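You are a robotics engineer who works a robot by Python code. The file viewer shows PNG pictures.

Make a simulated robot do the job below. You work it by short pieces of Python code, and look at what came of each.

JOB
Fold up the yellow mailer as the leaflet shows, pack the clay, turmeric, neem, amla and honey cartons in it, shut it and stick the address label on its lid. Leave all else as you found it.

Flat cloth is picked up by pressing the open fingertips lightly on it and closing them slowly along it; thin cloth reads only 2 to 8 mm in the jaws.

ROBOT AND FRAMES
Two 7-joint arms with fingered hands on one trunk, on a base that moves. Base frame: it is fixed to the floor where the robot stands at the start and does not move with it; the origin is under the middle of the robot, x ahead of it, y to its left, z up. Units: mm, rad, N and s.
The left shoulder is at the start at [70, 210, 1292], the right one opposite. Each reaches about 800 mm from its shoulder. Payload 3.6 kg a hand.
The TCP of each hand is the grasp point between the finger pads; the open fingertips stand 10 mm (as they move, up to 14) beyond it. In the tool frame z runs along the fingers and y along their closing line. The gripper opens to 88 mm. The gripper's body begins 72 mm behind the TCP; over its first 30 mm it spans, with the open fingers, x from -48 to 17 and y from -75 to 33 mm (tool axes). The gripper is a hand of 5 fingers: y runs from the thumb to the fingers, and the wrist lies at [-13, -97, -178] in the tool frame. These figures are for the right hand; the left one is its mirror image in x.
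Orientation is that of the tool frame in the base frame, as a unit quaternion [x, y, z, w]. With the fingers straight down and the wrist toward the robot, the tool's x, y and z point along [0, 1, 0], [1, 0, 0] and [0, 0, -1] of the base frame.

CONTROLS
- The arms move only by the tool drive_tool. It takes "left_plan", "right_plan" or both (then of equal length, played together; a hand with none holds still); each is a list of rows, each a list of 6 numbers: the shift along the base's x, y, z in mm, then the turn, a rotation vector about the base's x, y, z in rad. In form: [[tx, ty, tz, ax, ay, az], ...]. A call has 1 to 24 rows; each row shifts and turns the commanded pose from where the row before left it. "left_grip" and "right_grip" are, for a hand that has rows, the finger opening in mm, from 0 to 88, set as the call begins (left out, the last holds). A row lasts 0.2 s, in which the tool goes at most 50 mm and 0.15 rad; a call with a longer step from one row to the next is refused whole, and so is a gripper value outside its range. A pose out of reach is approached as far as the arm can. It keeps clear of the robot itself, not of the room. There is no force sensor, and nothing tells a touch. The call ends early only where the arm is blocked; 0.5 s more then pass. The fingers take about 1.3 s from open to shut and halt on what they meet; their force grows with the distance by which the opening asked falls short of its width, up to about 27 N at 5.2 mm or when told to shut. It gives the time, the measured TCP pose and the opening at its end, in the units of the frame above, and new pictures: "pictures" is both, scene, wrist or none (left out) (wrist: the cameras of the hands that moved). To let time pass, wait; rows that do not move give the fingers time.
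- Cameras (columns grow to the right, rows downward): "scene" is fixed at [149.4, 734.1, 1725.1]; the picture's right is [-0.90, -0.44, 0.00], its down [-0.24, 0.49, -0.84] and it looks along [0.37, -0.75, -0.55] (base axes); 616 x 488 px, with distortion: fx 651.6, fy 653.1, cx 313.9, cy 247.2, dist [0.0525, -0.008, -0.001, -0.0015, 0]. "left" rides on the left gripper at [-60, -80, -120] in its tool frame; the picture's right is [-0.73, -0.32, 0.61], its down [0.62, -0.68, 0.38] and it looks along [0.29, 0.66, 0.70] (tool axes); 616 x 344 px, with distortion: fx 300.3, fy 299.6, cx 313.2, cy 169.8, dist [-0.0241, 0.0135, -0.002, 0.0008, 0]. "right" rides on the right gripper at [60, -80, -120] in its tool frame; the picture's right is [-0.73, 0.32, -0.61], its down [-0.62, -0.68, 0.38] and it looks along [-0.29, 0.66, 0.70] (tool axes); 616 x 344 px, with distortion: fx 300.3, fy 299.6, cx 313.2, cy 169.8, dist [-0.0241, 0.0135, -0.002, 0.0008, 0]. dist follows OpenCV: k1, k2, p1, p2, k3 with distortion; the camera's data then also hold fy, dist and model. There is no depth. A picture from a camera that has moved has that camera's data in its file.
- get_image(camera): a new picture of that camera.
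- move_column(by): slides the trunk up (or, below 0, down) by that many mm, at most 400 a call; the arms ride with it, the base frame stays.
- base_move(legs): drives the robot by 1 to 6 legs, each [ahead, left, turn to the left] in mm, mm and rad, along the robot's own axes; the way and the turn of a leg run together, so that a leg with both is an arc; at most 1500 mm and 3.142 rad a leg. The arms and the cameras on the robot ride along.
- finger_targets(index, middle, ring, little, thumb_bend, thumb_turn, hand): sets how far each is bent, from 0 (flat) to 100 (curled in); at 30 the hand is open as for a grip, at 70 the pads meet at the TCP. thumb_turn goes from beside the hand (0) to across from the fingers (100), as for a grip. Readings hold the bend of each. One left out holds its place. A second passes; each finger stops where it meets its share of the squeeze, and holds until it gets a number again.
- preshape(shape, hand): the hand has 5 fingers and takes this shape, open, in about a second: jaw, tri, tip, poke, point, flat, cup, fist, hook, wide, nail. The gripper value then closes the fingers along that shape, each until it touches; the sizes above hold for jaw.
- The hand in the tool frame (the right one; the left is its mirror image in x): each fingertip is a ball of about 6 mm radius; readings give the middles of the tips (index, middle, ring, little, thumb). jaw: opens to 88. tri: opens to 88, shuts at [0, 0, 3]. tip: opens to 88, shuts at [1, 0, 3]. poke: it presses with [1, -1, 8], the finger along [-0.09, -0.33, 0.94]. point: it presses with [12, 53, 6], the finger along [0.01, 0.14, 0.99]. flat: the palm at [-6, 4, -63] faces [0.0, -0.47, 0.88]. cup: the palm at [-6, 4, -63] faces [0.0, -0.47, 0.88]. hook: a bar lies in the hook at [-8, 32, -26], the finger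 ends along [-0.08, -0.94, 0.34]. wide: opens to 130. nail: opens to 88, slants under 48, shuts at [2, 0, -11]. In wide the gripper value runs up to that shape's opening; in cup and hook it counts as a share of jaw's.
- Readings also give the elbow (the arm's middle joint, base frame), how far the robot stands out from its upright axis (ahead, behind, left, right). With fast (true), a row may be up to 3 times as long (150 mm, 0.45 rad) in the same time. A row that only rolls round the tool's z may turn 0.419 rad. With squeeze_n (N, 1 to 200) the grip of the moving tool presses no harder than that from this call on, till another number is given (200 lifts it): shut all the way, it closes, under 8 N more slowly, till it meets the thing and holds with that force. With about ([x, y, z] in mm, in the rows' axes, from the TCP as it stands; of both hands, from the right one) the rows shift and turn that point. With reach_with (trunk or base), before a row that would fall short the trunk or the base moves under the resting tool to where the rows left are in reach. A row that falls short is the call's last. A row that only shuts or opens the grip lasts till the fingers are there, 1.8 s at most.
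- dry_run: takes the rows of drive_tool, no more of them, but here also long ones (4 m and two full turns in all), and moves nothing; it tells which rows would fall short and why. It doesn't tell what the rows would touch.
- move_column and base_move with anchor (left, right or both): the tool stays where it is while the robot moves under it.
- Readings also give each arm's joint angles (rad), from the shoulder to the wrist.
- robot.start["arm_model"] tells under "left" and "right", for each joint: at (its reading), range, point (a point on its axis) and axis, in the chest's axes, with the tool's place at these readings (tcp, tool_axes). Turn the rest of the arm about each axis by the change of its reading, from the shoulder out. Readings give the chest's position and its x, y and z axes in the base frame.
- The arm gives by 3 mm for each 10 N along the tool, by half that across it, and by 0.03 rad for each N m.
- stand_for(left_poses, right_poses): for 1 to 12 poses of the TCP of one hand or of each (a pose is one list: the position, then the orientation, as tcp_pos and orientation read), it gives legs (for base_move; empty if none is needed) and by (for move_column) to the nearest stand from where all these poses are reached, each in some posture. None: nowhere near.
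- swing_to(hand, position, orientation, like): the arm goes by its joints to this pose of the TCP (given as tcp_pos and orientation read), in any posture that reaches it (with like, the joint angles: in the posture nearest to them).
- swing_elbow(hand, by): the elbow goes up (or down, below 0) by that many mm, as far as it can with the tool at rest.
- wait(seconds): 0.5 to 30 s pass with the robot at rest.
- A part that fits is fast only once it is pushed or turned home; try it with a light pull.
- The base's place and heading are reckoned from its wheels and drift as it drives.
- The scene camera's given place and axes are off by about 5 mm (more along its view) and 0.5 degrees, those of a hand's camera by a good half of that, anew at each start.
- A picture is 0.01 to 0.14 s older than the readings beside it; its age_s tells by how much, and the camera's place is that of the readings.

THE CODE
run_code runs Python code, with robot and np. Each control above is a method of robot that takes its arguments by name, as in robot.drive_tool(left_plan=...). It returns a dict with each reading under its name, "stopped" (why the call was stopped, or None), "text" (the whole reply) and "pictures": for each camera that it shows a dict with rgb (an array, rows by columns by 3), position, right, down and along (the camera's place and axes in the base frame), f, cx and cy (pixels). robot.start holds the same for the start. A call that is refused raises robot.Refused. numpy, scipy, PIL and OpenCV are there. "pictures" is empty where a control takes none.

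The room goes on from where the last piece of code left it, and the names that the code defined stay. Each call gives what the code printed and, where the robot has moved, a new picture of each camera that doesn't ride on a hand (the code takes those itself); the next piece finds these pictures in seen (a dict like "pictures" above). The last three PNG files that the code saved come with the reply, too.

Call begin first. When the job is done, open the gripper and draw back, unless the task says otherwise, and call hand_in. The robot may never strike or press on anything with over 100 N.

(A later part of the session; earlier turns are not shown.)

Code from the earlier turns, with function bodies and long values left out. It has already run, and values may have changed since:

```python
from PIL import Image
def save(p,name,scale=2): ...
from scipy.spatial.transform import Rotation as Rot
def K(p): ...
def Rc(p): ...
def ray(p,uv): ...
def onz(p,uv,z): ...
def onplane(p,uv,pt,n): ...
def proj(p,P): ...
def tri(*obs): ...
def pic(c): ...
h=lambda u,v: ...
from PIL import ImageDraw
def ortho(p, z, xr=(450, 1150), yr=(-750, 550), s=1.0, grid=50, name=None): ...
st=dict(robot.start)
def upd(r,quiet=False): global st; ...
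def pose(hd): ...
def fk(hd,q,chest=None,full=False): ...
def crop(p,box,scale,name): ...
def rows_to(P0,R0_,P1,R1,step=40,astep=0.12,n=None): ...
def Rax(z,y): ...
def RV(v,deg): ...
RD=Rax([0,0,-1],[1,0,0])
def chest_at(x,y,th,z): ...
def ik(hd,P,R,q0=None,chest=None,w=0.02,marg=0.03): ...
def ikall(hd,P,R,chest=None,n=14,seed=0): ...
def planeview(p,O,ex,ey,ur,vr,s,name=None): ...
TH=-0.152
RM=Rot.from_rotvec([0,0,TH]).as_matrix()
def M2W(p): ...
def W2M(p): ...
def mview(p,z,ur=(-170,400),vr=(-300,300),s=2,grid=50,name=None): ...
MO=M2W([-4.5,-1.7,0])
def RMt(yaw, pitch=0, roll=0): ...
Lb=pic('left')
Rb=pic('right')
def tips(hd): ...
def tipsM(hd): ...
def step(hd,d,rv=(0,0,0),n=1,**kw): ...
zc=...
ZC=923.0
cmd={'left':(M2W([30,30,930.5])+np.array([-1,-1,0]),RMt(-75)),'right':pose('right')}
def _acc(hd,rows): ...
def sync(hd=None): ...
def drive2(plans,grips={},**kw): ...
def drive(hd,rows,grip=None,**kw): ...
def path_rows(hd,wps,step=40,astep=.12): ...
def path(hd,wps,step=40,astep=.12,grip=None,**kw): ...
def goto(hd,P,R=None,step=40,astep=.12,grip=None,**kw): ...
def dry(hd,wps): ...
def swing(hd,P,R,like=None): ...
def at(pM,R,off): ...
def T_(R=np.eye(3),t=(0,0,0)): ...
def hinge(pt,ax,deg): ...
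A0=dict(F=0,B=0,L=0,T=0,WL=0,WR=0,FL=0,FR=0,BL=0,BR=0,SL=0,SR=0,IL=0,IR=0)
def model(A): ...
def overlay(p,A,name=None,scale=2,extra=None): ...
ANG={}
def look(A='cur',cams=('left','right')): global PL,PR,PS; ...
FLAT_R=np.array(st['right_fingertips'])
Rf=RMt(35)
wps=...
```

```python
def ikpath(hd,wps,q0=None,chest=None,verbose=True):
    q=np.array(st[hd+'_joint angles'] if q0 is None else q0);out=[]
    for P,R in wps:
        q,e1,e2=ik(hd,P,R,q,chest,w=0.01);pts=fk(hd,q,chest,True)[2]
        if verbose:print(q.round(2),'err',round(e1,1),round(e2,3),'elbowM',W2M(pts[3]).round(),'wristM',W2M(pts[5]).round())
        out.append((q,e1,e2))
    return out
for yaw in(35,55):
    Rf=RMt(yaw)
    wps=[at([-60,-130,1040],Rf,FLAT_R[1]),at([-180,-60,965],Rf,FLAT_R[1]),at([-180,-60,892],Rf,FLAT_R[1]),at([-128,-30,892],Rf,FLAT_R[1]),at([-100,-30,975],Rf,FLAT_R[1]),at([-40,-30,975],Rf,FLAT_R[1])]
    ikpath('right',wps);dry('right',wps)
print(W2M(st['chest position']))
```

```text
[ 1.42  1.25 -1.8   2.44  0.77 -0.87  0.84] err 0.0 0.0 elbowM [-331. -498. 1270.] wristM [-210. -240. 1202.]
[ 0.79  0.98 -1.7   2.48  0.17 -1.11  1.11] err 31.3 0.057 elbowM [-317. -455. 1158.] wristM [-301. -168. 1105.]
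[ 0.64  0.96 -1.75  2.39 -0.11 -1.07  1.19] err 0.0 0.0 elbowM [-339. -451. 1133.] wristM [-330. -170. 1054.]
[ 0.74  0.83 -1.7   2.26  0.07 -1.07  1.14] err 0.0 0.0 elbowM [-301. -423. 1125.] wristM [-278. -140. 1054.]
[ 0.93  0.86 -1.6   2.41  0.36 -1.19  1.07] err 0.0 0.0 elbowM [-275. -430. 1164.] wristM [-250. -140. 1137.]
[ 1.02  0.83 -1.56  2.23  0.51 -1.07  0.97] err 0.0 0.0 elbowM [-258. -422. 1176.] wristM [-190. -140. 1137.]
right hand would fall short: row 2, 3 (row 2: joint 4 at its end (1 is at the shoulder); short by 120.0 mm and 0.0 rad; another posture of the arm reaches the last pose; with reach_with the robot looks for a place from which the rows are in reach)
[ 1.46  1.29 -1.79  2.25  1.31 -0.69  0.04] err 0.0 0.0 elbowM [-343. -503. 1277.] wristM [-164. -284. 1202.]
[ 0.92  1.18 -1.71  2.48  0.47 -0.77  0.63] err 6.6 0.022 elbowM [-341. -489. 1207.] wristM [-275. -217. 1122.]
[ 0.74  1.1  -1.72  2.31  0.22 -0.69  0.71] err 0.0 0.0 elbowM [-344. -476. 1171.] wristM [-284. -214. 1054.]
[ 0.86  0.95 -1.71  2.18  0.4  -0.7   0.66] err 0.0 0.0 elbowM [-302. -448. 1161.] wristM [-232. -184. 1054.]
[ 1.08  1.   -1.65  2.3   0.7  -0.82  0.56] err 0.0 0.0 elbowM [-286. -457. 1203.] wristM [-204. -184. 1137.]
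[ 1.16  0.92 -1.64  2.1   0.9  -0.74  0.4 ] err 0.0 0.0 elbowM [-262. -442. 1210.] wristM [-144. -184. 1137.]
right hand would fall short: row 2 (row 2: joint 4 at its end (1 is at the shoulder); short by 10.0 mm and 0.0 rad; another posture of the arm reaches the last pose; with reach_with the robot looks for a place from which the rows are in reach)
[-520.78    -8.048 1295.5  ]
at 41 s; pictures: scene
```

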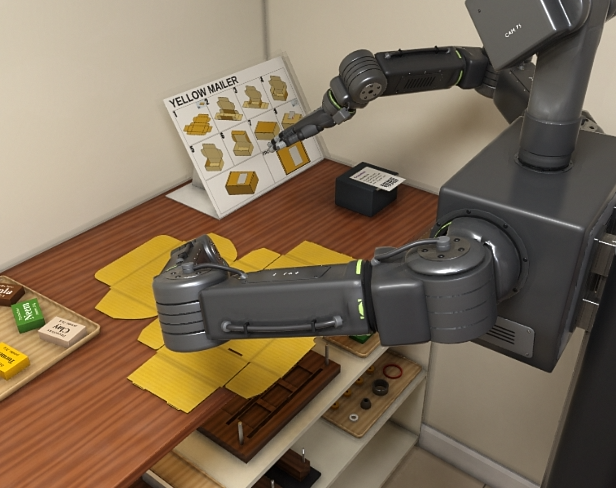

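```python
Rf=RMt(48)
RING=FLAT_R[2]
wps=[at([-60,-130,1040],Rf,RING),at([-110,-40,965],Rf,RING),at([-168,-20,945],Rf,RING),at([-168,-20,892],Rf,RING)]
if dry('right',wps): path('right',wps,step=30)
look()
print(tipsM('right'),st['right_joint angles'],st['right_elbow'],st['left_tcp_pos'])
```

```text
every row is in reach
[[-201.461    0.46   889.139]
 [-180.047   -2.992  889.305]
 [-170.604  -20.74   893.319]
 [-170.133  -47.829  902.93 ]
 [-239.382   -5.01   912.342]] [0.829, 0.824, -1.868, 2.304, 0.031, -0.976, 1.072] [336.0, -493.6, 1133.0] [719.0, -94.7, 933.9]
at 46 s; pictures: scene, left.png, right.png
```

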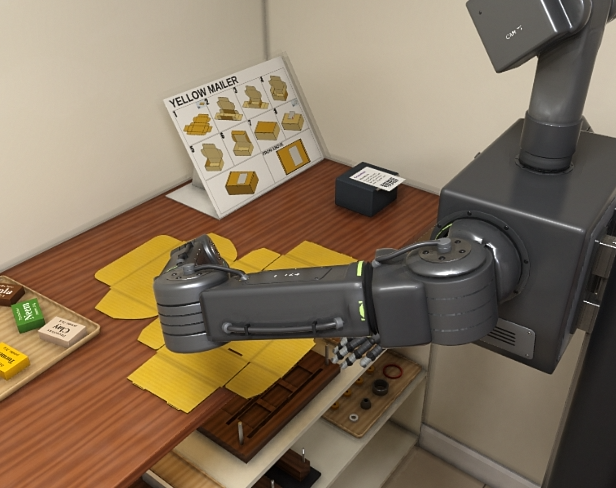

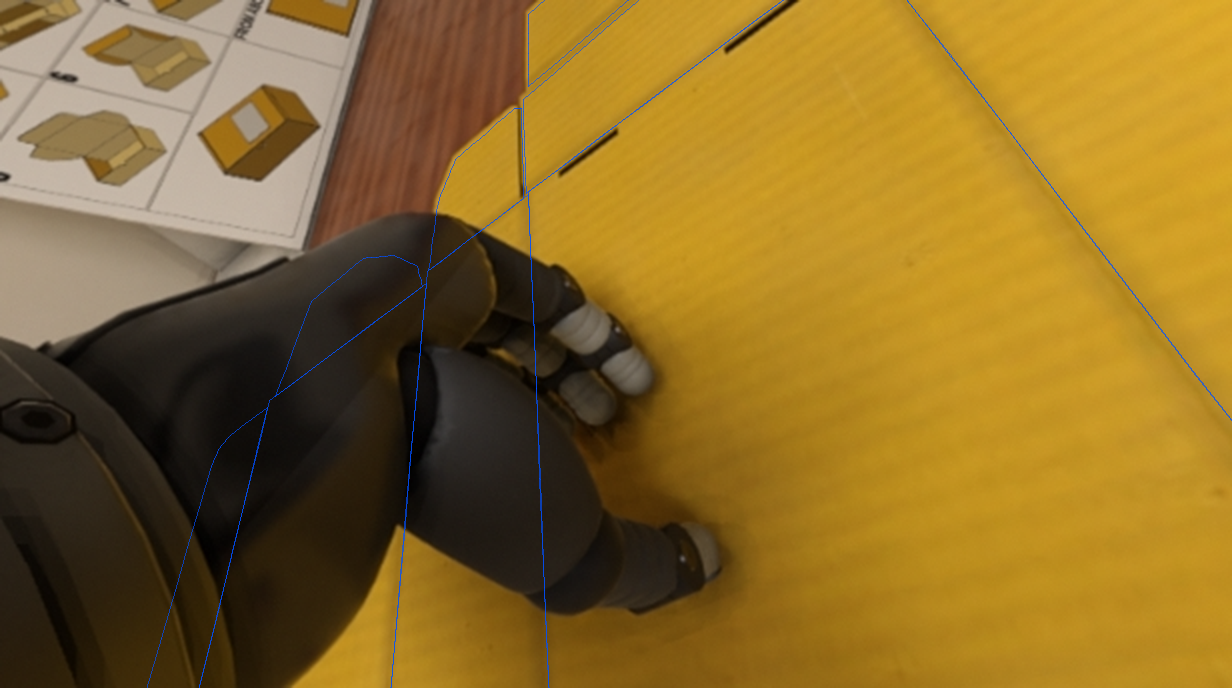

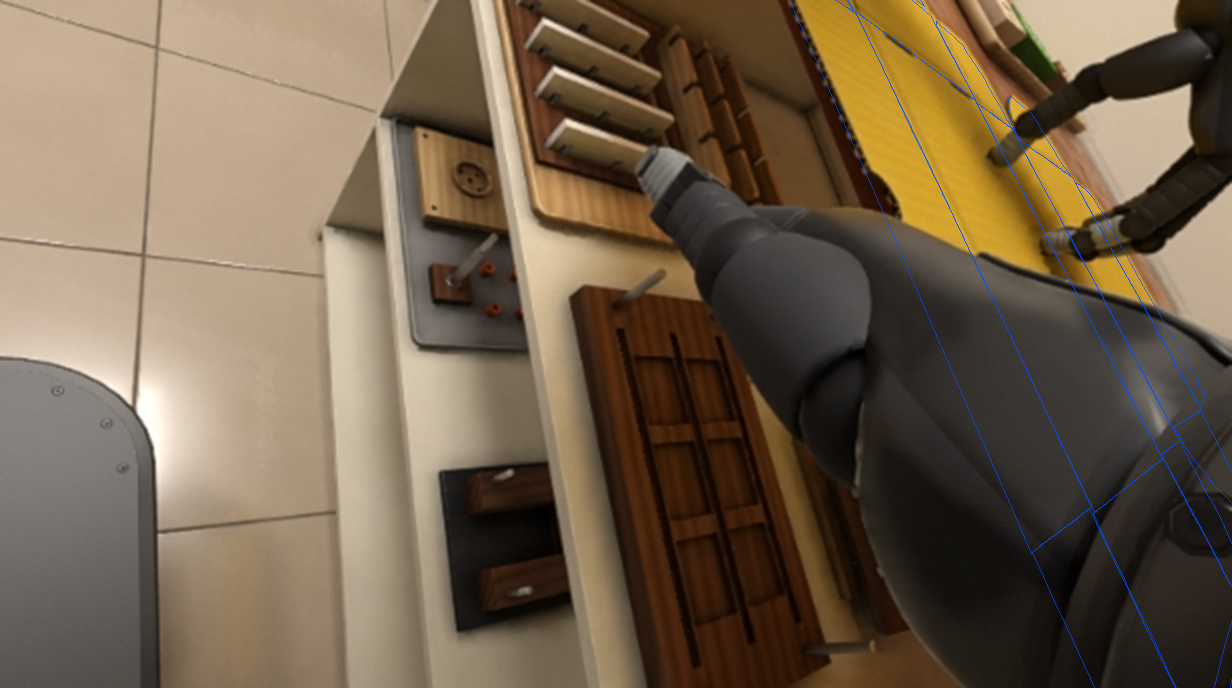

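```python
def arcF(th,r=45,v=-20,o=7.5):
    t=np.radians(th);return [-77-r*np.cos(t)-o*np.sin(t),v,ZC+r*np.sin(t)-o*np.cos(t)]
wps=[at([-168,-20,888],Rf,RING),at([-127,-20,888],Rf,RING),at([-125,-20,912],Rf,RING)]+[at(arcF(a),Rf,RING) for a in(10,20,30,40)]
path('right',wps,step=12)
ANG['F']=55
look()
print(tipsM('right'),st['right_bend'],st['left_tcp_pos'])
```

```text
[[-147.259    2.24   944.258]
 [-126.785   -3.755  940.959]
 [-116.921  -21.922  945.772]
 [-114.717  -47.368  957.53 ]
 [-186.066   -5.635  964.146]] [0.0, 0.0, 0.0, 0.0, 32.0, 1.0] [719.8, -95.8, 936.9]
at 49 s; pictures: scene, left.png, right.png
```

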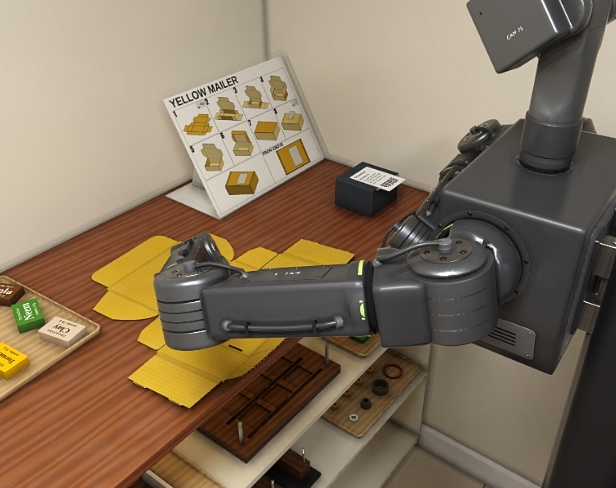

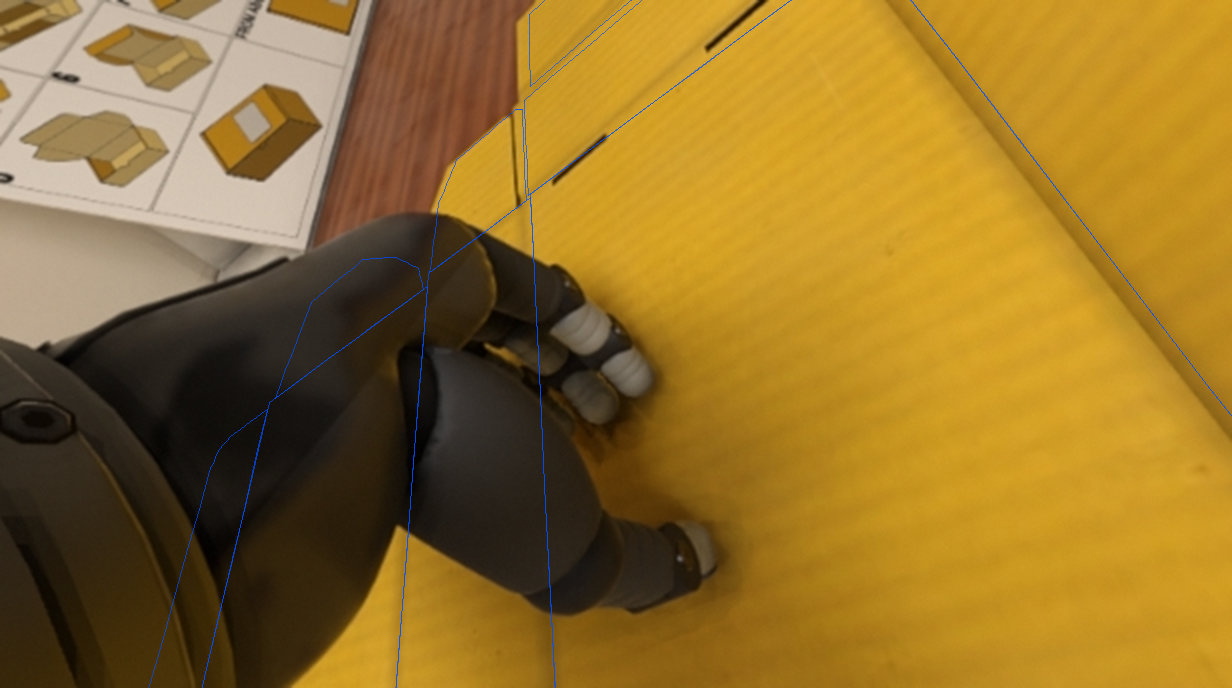

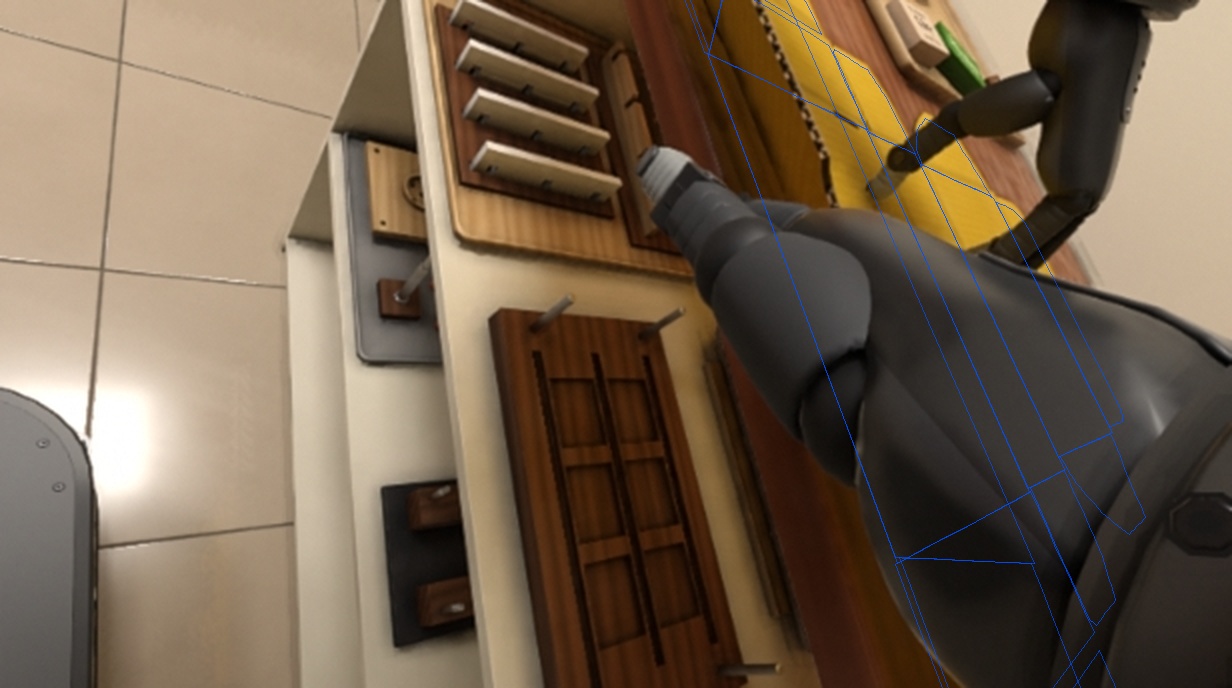

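```python
step('left',[0,0,-2])
path('right',[at(arcF(a,r=48),Rf,RING) for a in(50,60,70,80,90,100)],step=12)
ANG['F']=100
look(cams=('right',));overlay(PR,ANG,'a.png')
print(tipsM('right'),st['left_tcp_pos'])
path('right',[at([-140,-20,985],Rf,RING)],step=12)
look()
print(st['left_tcp_pos'])
```

```text
left off cmd by (M) [ 1.7 -1.   8. ] 0.004
[[-107.984    4.798  973.367]
 [ -87.381   -2.191  969.09 ]
 [ -77.434  -20.297  973.963]
 [ -74.943  -44.599  987.939]
 [-146.795   -4.447  991.901]] [721.3, -95.5, 932.1]
[720.8, -95.3, 932.2]
at 53 s; pictures: scene, a.png, left.png, right.png
```

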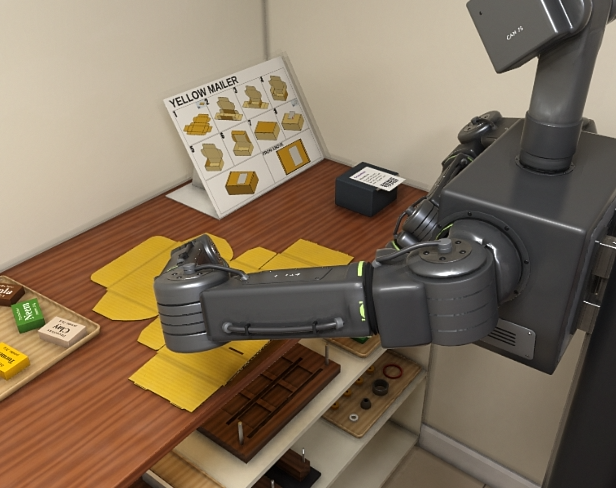

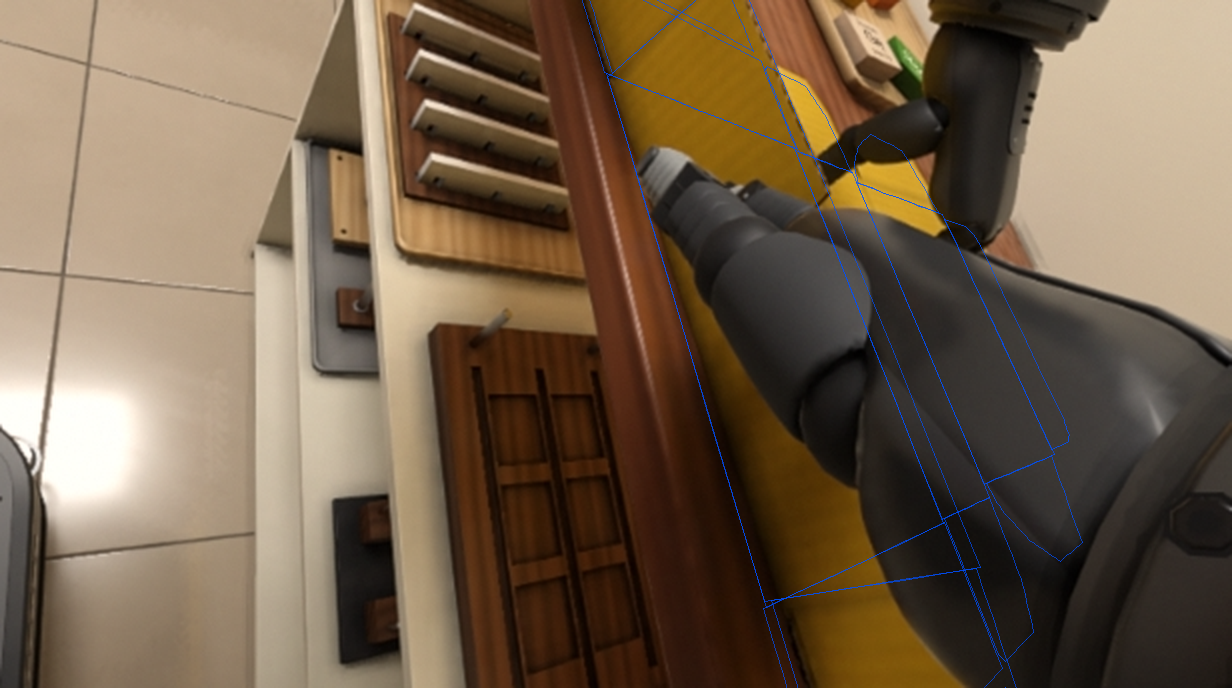

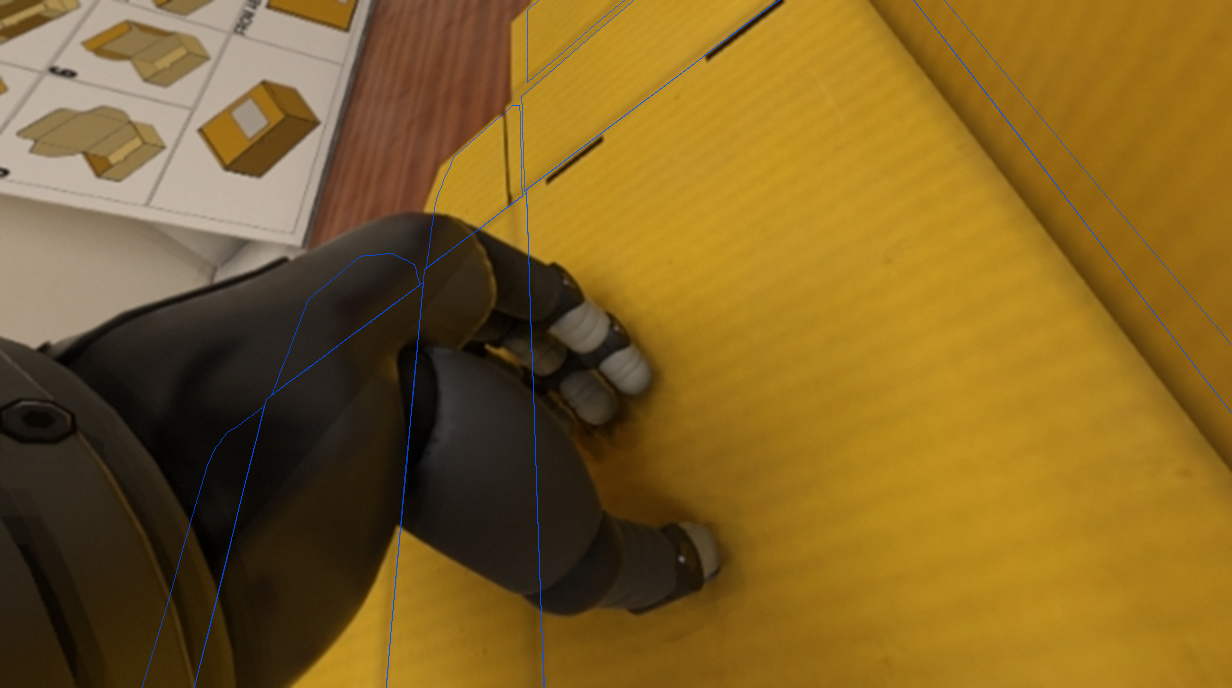

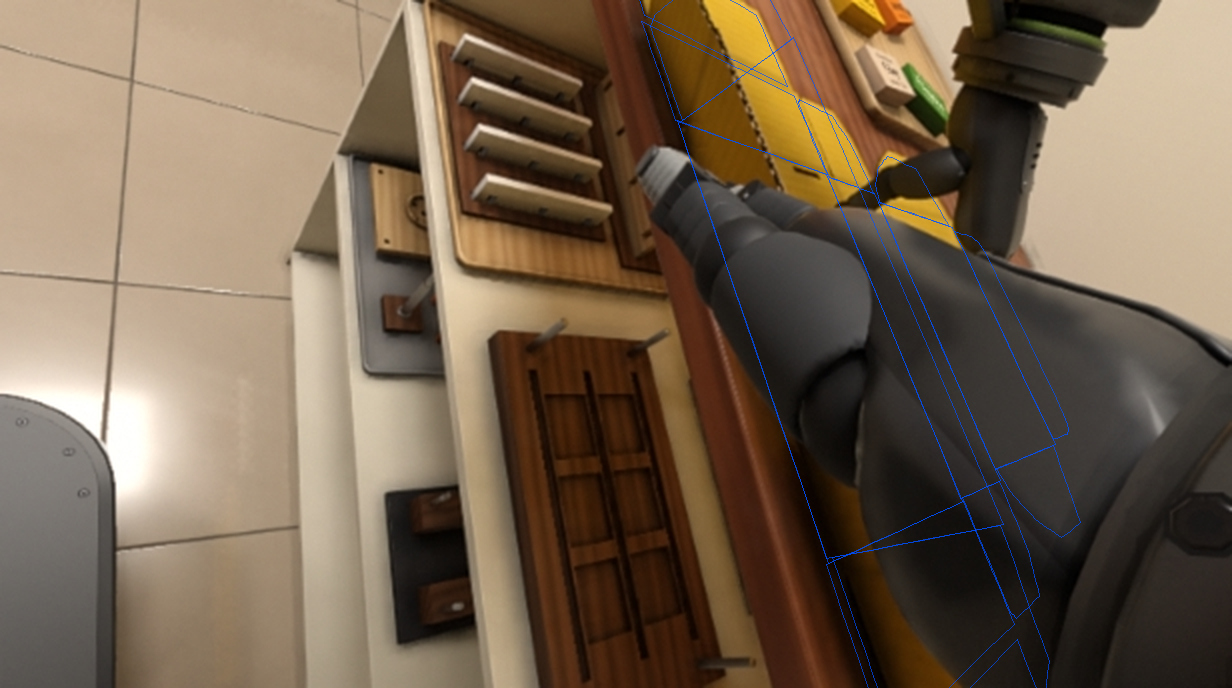

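```python
def setframe(obs,z=None):
    global MO,RM,TH
    W=np.array([onz(p,h(*uv),ZC+1 if z is None else z)[:2] for p,uv,m in obs]);Mm=np.array([m for p,uv,m in obs],float)
    a=Mm-Mm.mean(0);b=W-W.mean(0);th=np.arctan2((a[:,0]*b[:,1]-a[:,1]*b[:,0]).sum(),(a*b).sum())
    R=Rot.from_rotvec([0,0,th]).as_matrix();o=np.r_[W.mean(0)-R[:2,:2]@Mm.mean(0),0]
    print('shift (old M)',W2M(o).round(1),'turn deg',round(np.degrees(th-TH),2),'res',np.linalg.norm(Mm@R[:2,:2].T+o[:2]-W,axis=1).round(1))
    MO,RM,TH=o,R,th
def segdist(p,uv,a,b):
    o,d=ray(p,h(*uv));a=M2W(a);b=M2W(b);pts=np.linspace(a,b,200)-o
    return np.min(np.linalg.norm(pts-np.outer(pts@d,d),axis=1))
def fitang(key,obs,rng=(-20,190),A=None,setit=True):
    # obs: (pic, uv, panel, i) vertex i  or (pic,uv,panel,(i,j)) edge
    A=dict(ANG if A is None else A);res=[]
    for a in np.arange(rng[0],rng[1],1.0):
        A[key]=a;m=model(A);e=0
        for p,uv,n,i in obs:
            i,j=(i,i) if np.isscalar(i) else i
            e+=segdist(p,uv,m[n][i],m[n][j])**2
        res.append((np.sqrt(e/len(obs)),a))
    mins=[res[k] for k in range(1,len(res)-1) if res[k][0]<=res[k-1][0] and res[k][0]<=res[k+1][0]]
    mins.sort();print(key,[(round(a),round(e,1)) for e,a in mins[:3]])
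    if setit and mins:ANG[key]=mins[0][1]
setframe([(PL,(546,181),(57,-111.5)),(PL,(602,139),(25,-111.5)),(PL,(706,58),(-25,-111.5)),(PL,(782,2),(-57,-111.5)),(PR,(795,169),(-57,111.5)),(PR,(818,174),(-25,111.5))][:4])
print(W2M(onz(PL,h(868,0),924)),W2M(onz(PL,h(1232,440),924)))
fitang('F',[(PR,(745,100),'F',(2,3)),(PR,(775,175),'F',(2,3))],rng=(10,130))
overlay(PR,ANG,'a.png');overlay(PL,ANG,'b.png');
```

```text
shift (old M) [ 6.9 -1.7  0. ] turn deg 0.99 res [1.3 0.4 0.6 1.5]
[-75.93  -84.015 924.   ] [-80.505  63.686 924.   ]
F [(56, np.float64(0.2))]
at 53 s; pictures: a.png, b.png
```

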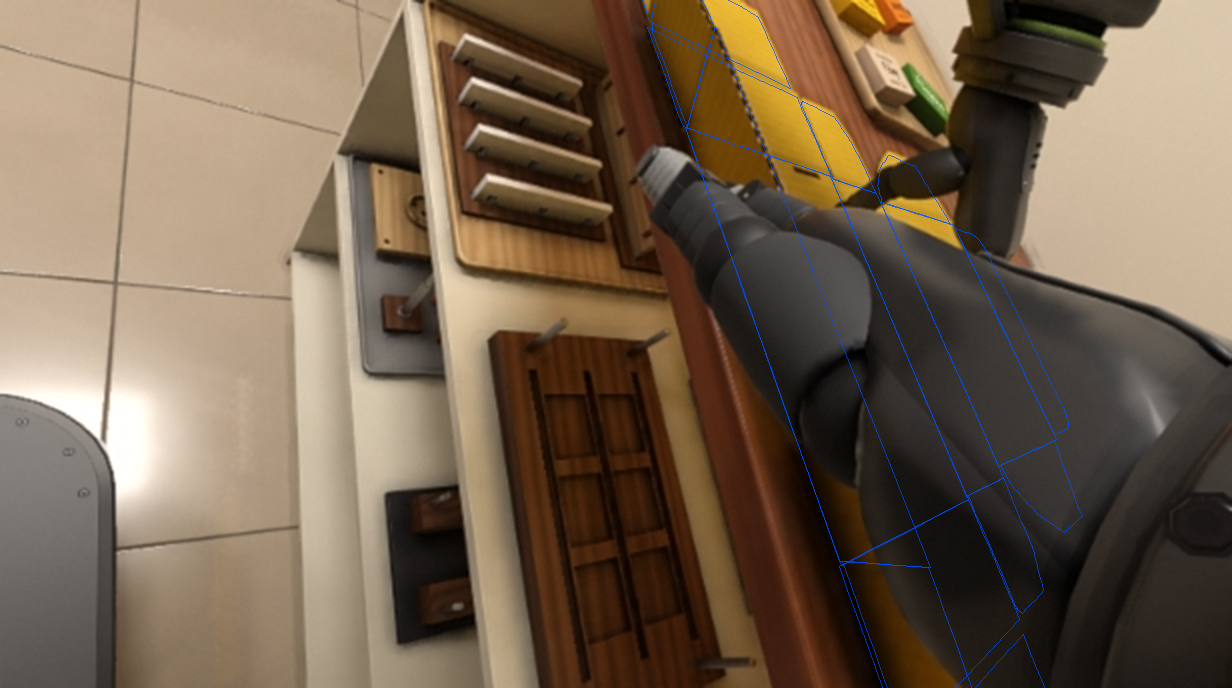

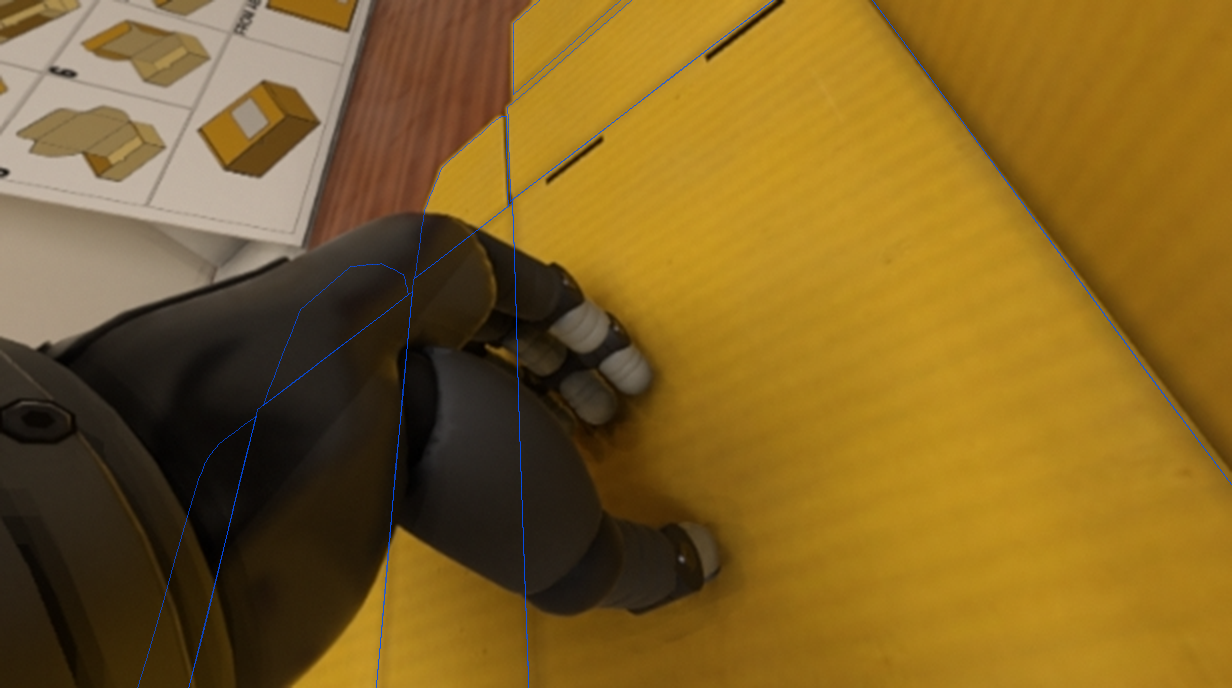

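```python
path('right',[at(arcF(a,r=48),Rf,RING) for a in(60,75,90,100,110,120,130)],step=14)
ANG['F']=128
look(cams=('right',));overlay(PR,ANG,'a.png')
print(tipsM('right'),st['left_tcp_pos'])
path('right',[at(arcF(105,r=50),Rf,RING),at([-125,-20,990],Rf,RING)],step=14)
ANG['F']=90
look()
print(st['left_tcp_pos'])
```

```text
[[ -83.569    4.212  965.673]
 [ -63.068   -3.121  961.481]
 [ -55.642  -17.88   966.155]
 [ -54.133  -47.965  974.722]
 [-122.626   -4.409  983.989]] [718.2, -95.3, 932.8]
[720.3, -95.2, 932.3]
at 57 s; pictures: scene, a.png, left.png, right.png
```

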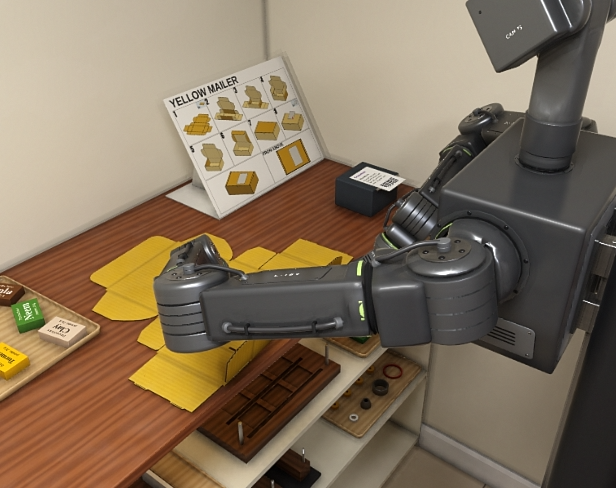

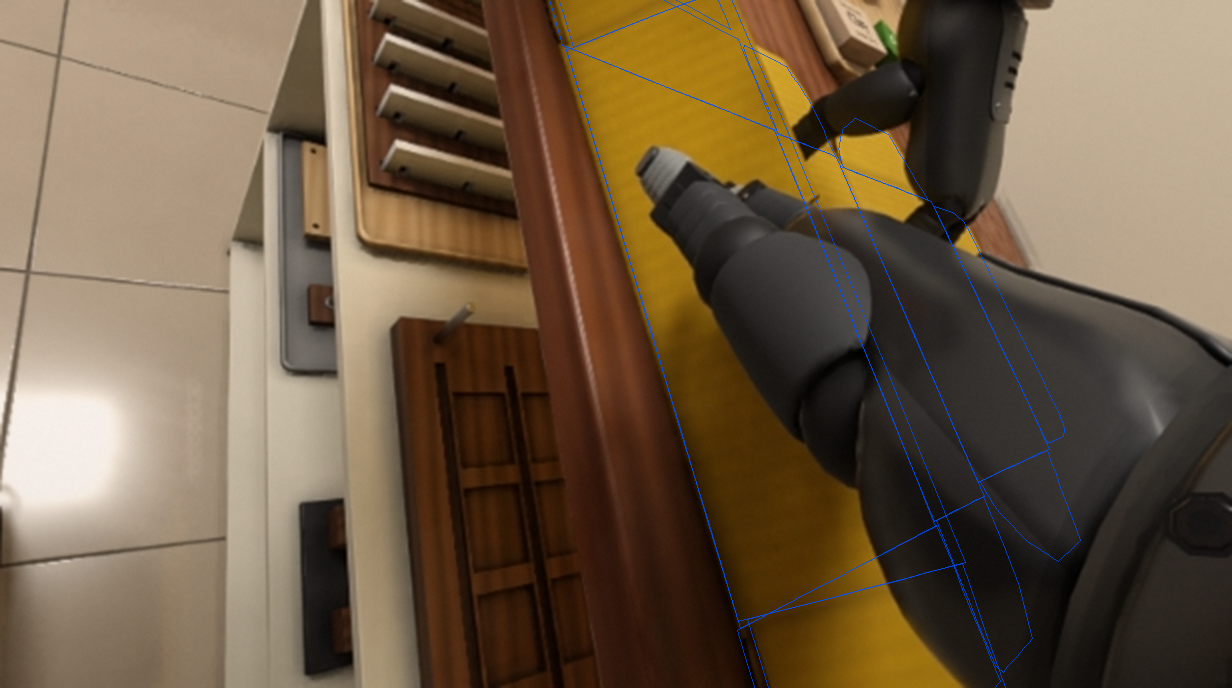

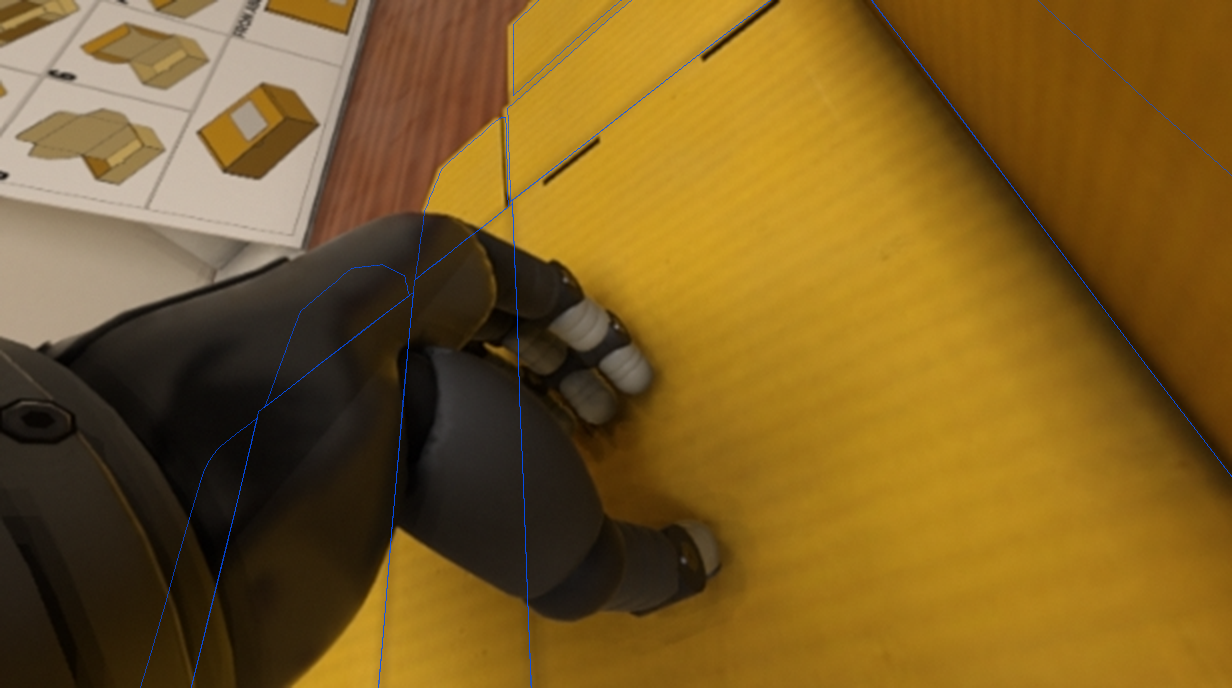

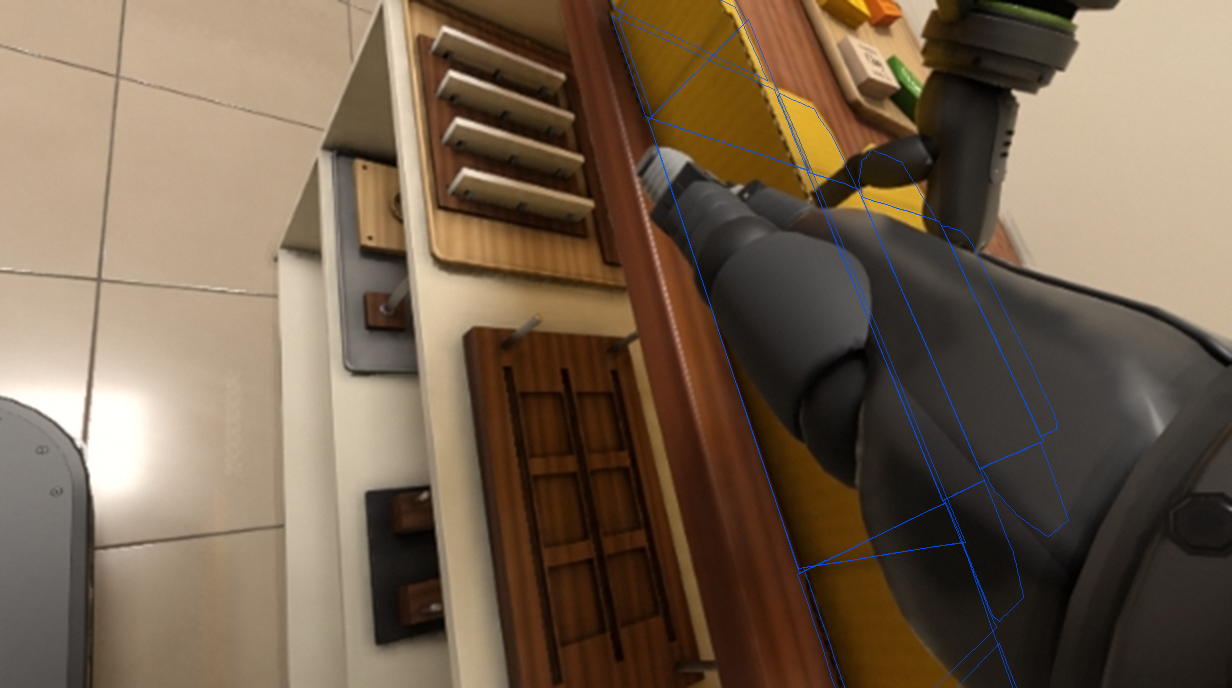

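```python
setframe([(PL,(544,184),(57,-111.5)),(PL,(599,141),(25,-111.5)),(PL,(702,59),(-25,-111.5)),(PL,(1232,495),(-77,66))][:3]+[(PL,(777,3),(-57,-111.5))])
fitang('F',[(PR,(757,70),'F',(2,3)),(PR,(800,180),'F',(2,3))],rng=(10,130))
path('right',[at(arcF(a,r=48),Rf,RING) for a in(80,95,110,120,130,141)],step=14)
print(tipsM('right'),st['left_tcp_pos'])
path('right',[at(arcF(115,r=50),Rf,RING),at([-125,-20,990],Rf,RING)],step=14)
ANG['F']=90
look(cams=('right',));overlay(PR,ANG,'a.png')
upd(robot.wait(seconds=10))
look(cams=('right',))
```

```text
shift (old M) [0.1 0.1 0. ] turn deg 0.6 res [1.4 0.2 0.7 1.5]
F [(82, np.float64(0.6))]
[[ -76.048    6.512  963.424]
 [ -55.6     -0.941  959.189]
 [ -48.761  -17.313  963.02 ]
 [ -46.469  -44.643  973.903]
 [-115.122   -1.885  981.808]] [720.5, -96.2, 932.5]
at 72 s; pictures: scene, a.png, right.png
```

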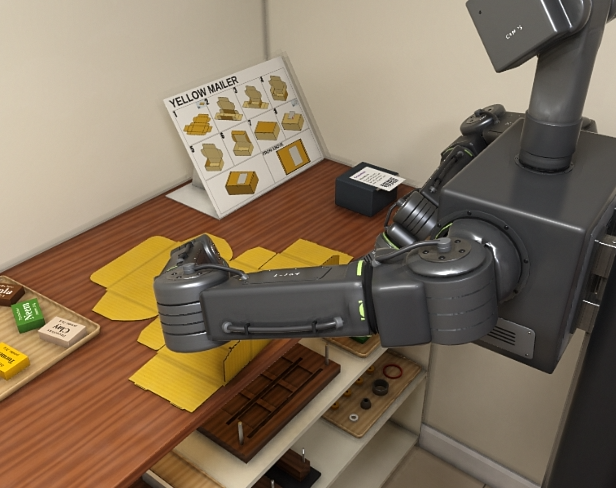

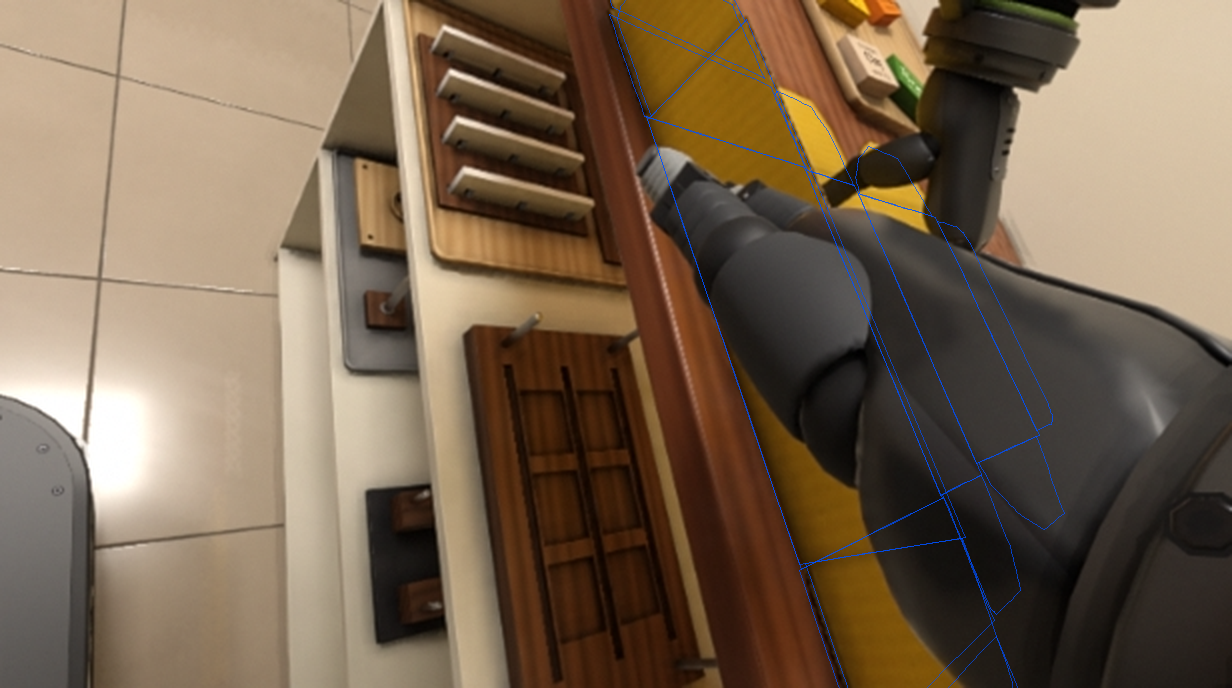

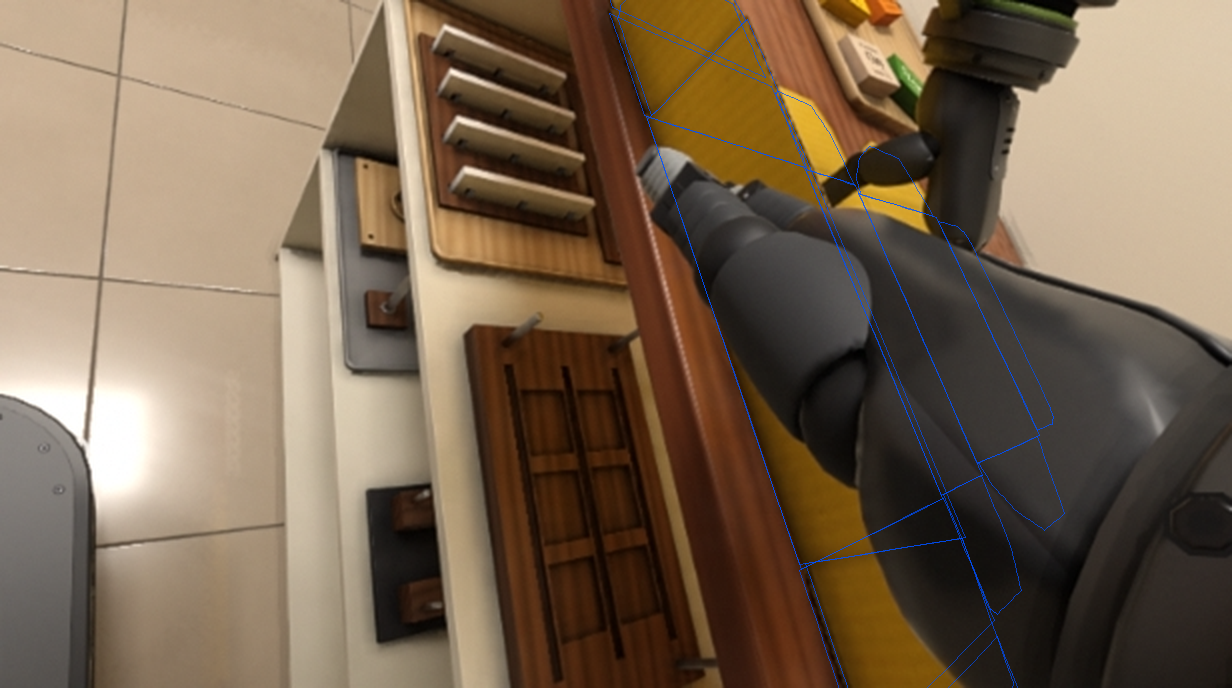

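```python
fitang('F',[(PR,(766,60),'F',(2,3)),(PR,(818,180),'F',(2,3))],rng=(10,130))
goto('left',M2W([22,30,1060]),RMt(-60),step=25)
goto('left',M2W([20,150,1100]),RMt(-30))
goto('right',*at([-140,10,990],RMt(60),RING));Pa=pic('right')
goto('right',*at([-120,-120,990],RMt(70),RING));Pb=pic('right')
save(Pa,'a.png');save(Pb,'b.png')
```

```text
F [(91, np.float64(0.4)), (121, np.float64(4.6))]
at 78 s; pictures: scene, a.png, b.png
```

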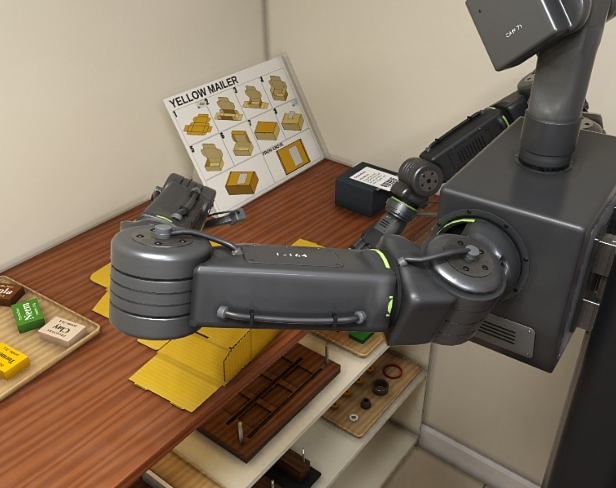

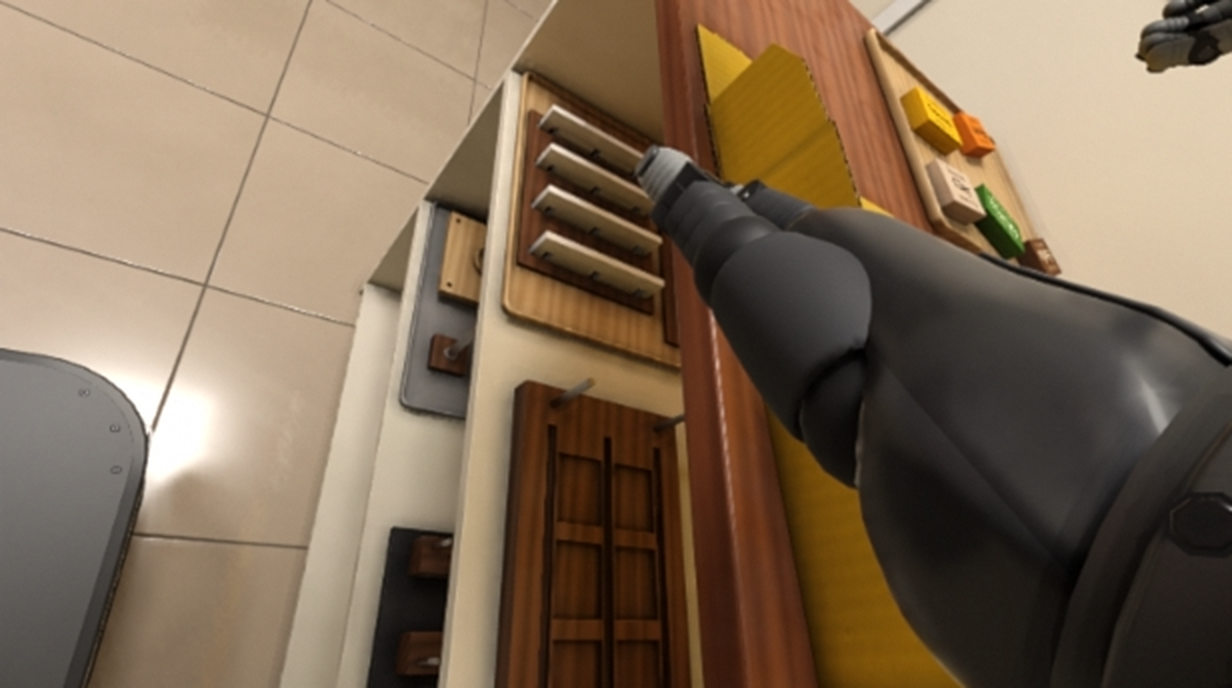

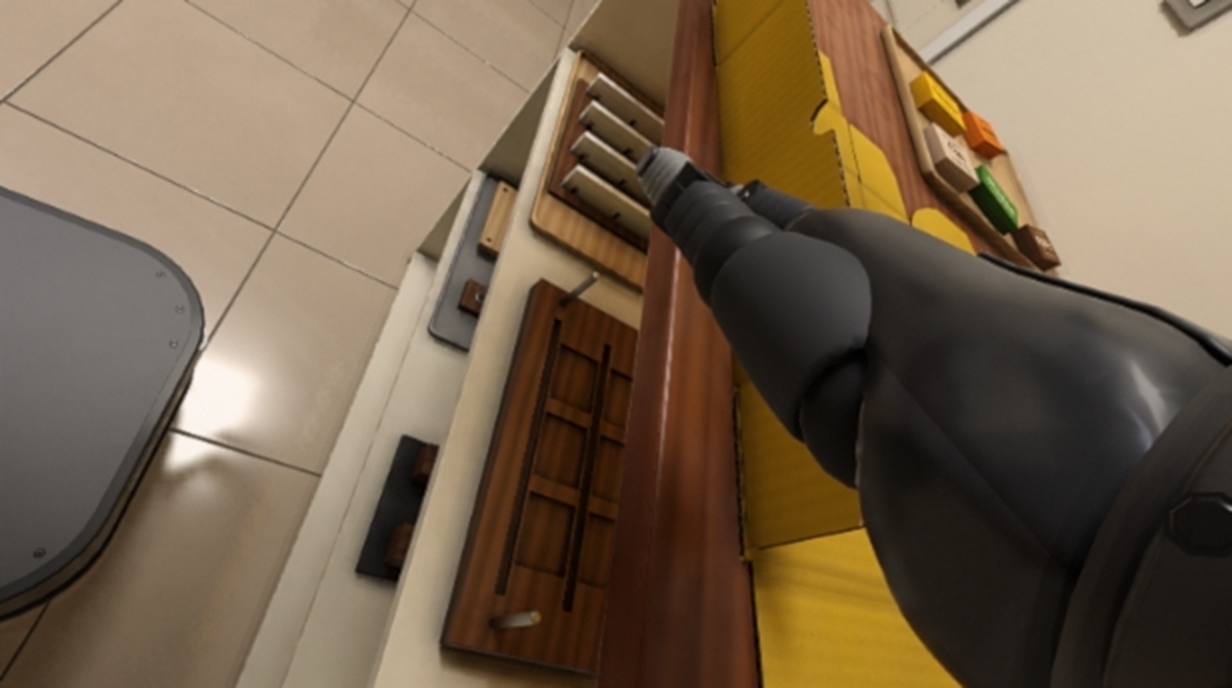

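```python
X,e=tri((Pa,h(116,470)),(Pb,h(174,344)));print(W2M(X),e)
zb=X[2]
print('base front',W2M(onz(Pa,h(131,535),zb-15)),W2M(onz(Pa,h(90,687),zb-15)),W2M(onz(Pb,h(170,432),zb-15)),W2M(onz(Pb,h(120,525),zb-15)))
X,e=tri((Pa,h(369,281)),(Pb,h(417,250)));print('unit corner',W2M(X),e)
X,e=tri((Pa,h(511,68)),(Pb,h(567,47)));print('upper shelf corner',W2M(X),e)
X,e=tri((Pa,h(590,383)),(Pb,h(595,275)));print('pin',W2M(X),e)
print('floor edge',W2M(onz(Pa,h(282,687),0)),W2M(onz(Pb,h(220,687),0)),W2M(onz(Pb,h(220,687),60)))
print('robot',W2M(np.r_[st['robot x, y, heading'][:2],0]),st['robot x, y, heading'],TH)
```

```text
[-334.045  105.16   249.853] [0.9, 0.9]
base front [-308.053   39.211  234.853] [-309.089 -104.711  234.853] [-298.351    4.611  234.853] [-303.222 -105.159  234.853]
unit corner [-52.066 532.121  56.199] [0.6, 0.6]
upper shelf corner [-49.506 543.507 618.095] [0.7, 0.7]
pin [-29.637  92.003 717.003] [0.3, 0.3]
floor edge [ -95.405 -135.169    0.   ] [-128.792 -251.711    0.   ] [-135.969 -251.201   60.   ]
robot [-537.399    8.574    0.   ] [159.7, -46.6, -0.152] -0.12424465942631512
at 78 s; pictures: none, as the robot has not moved
```

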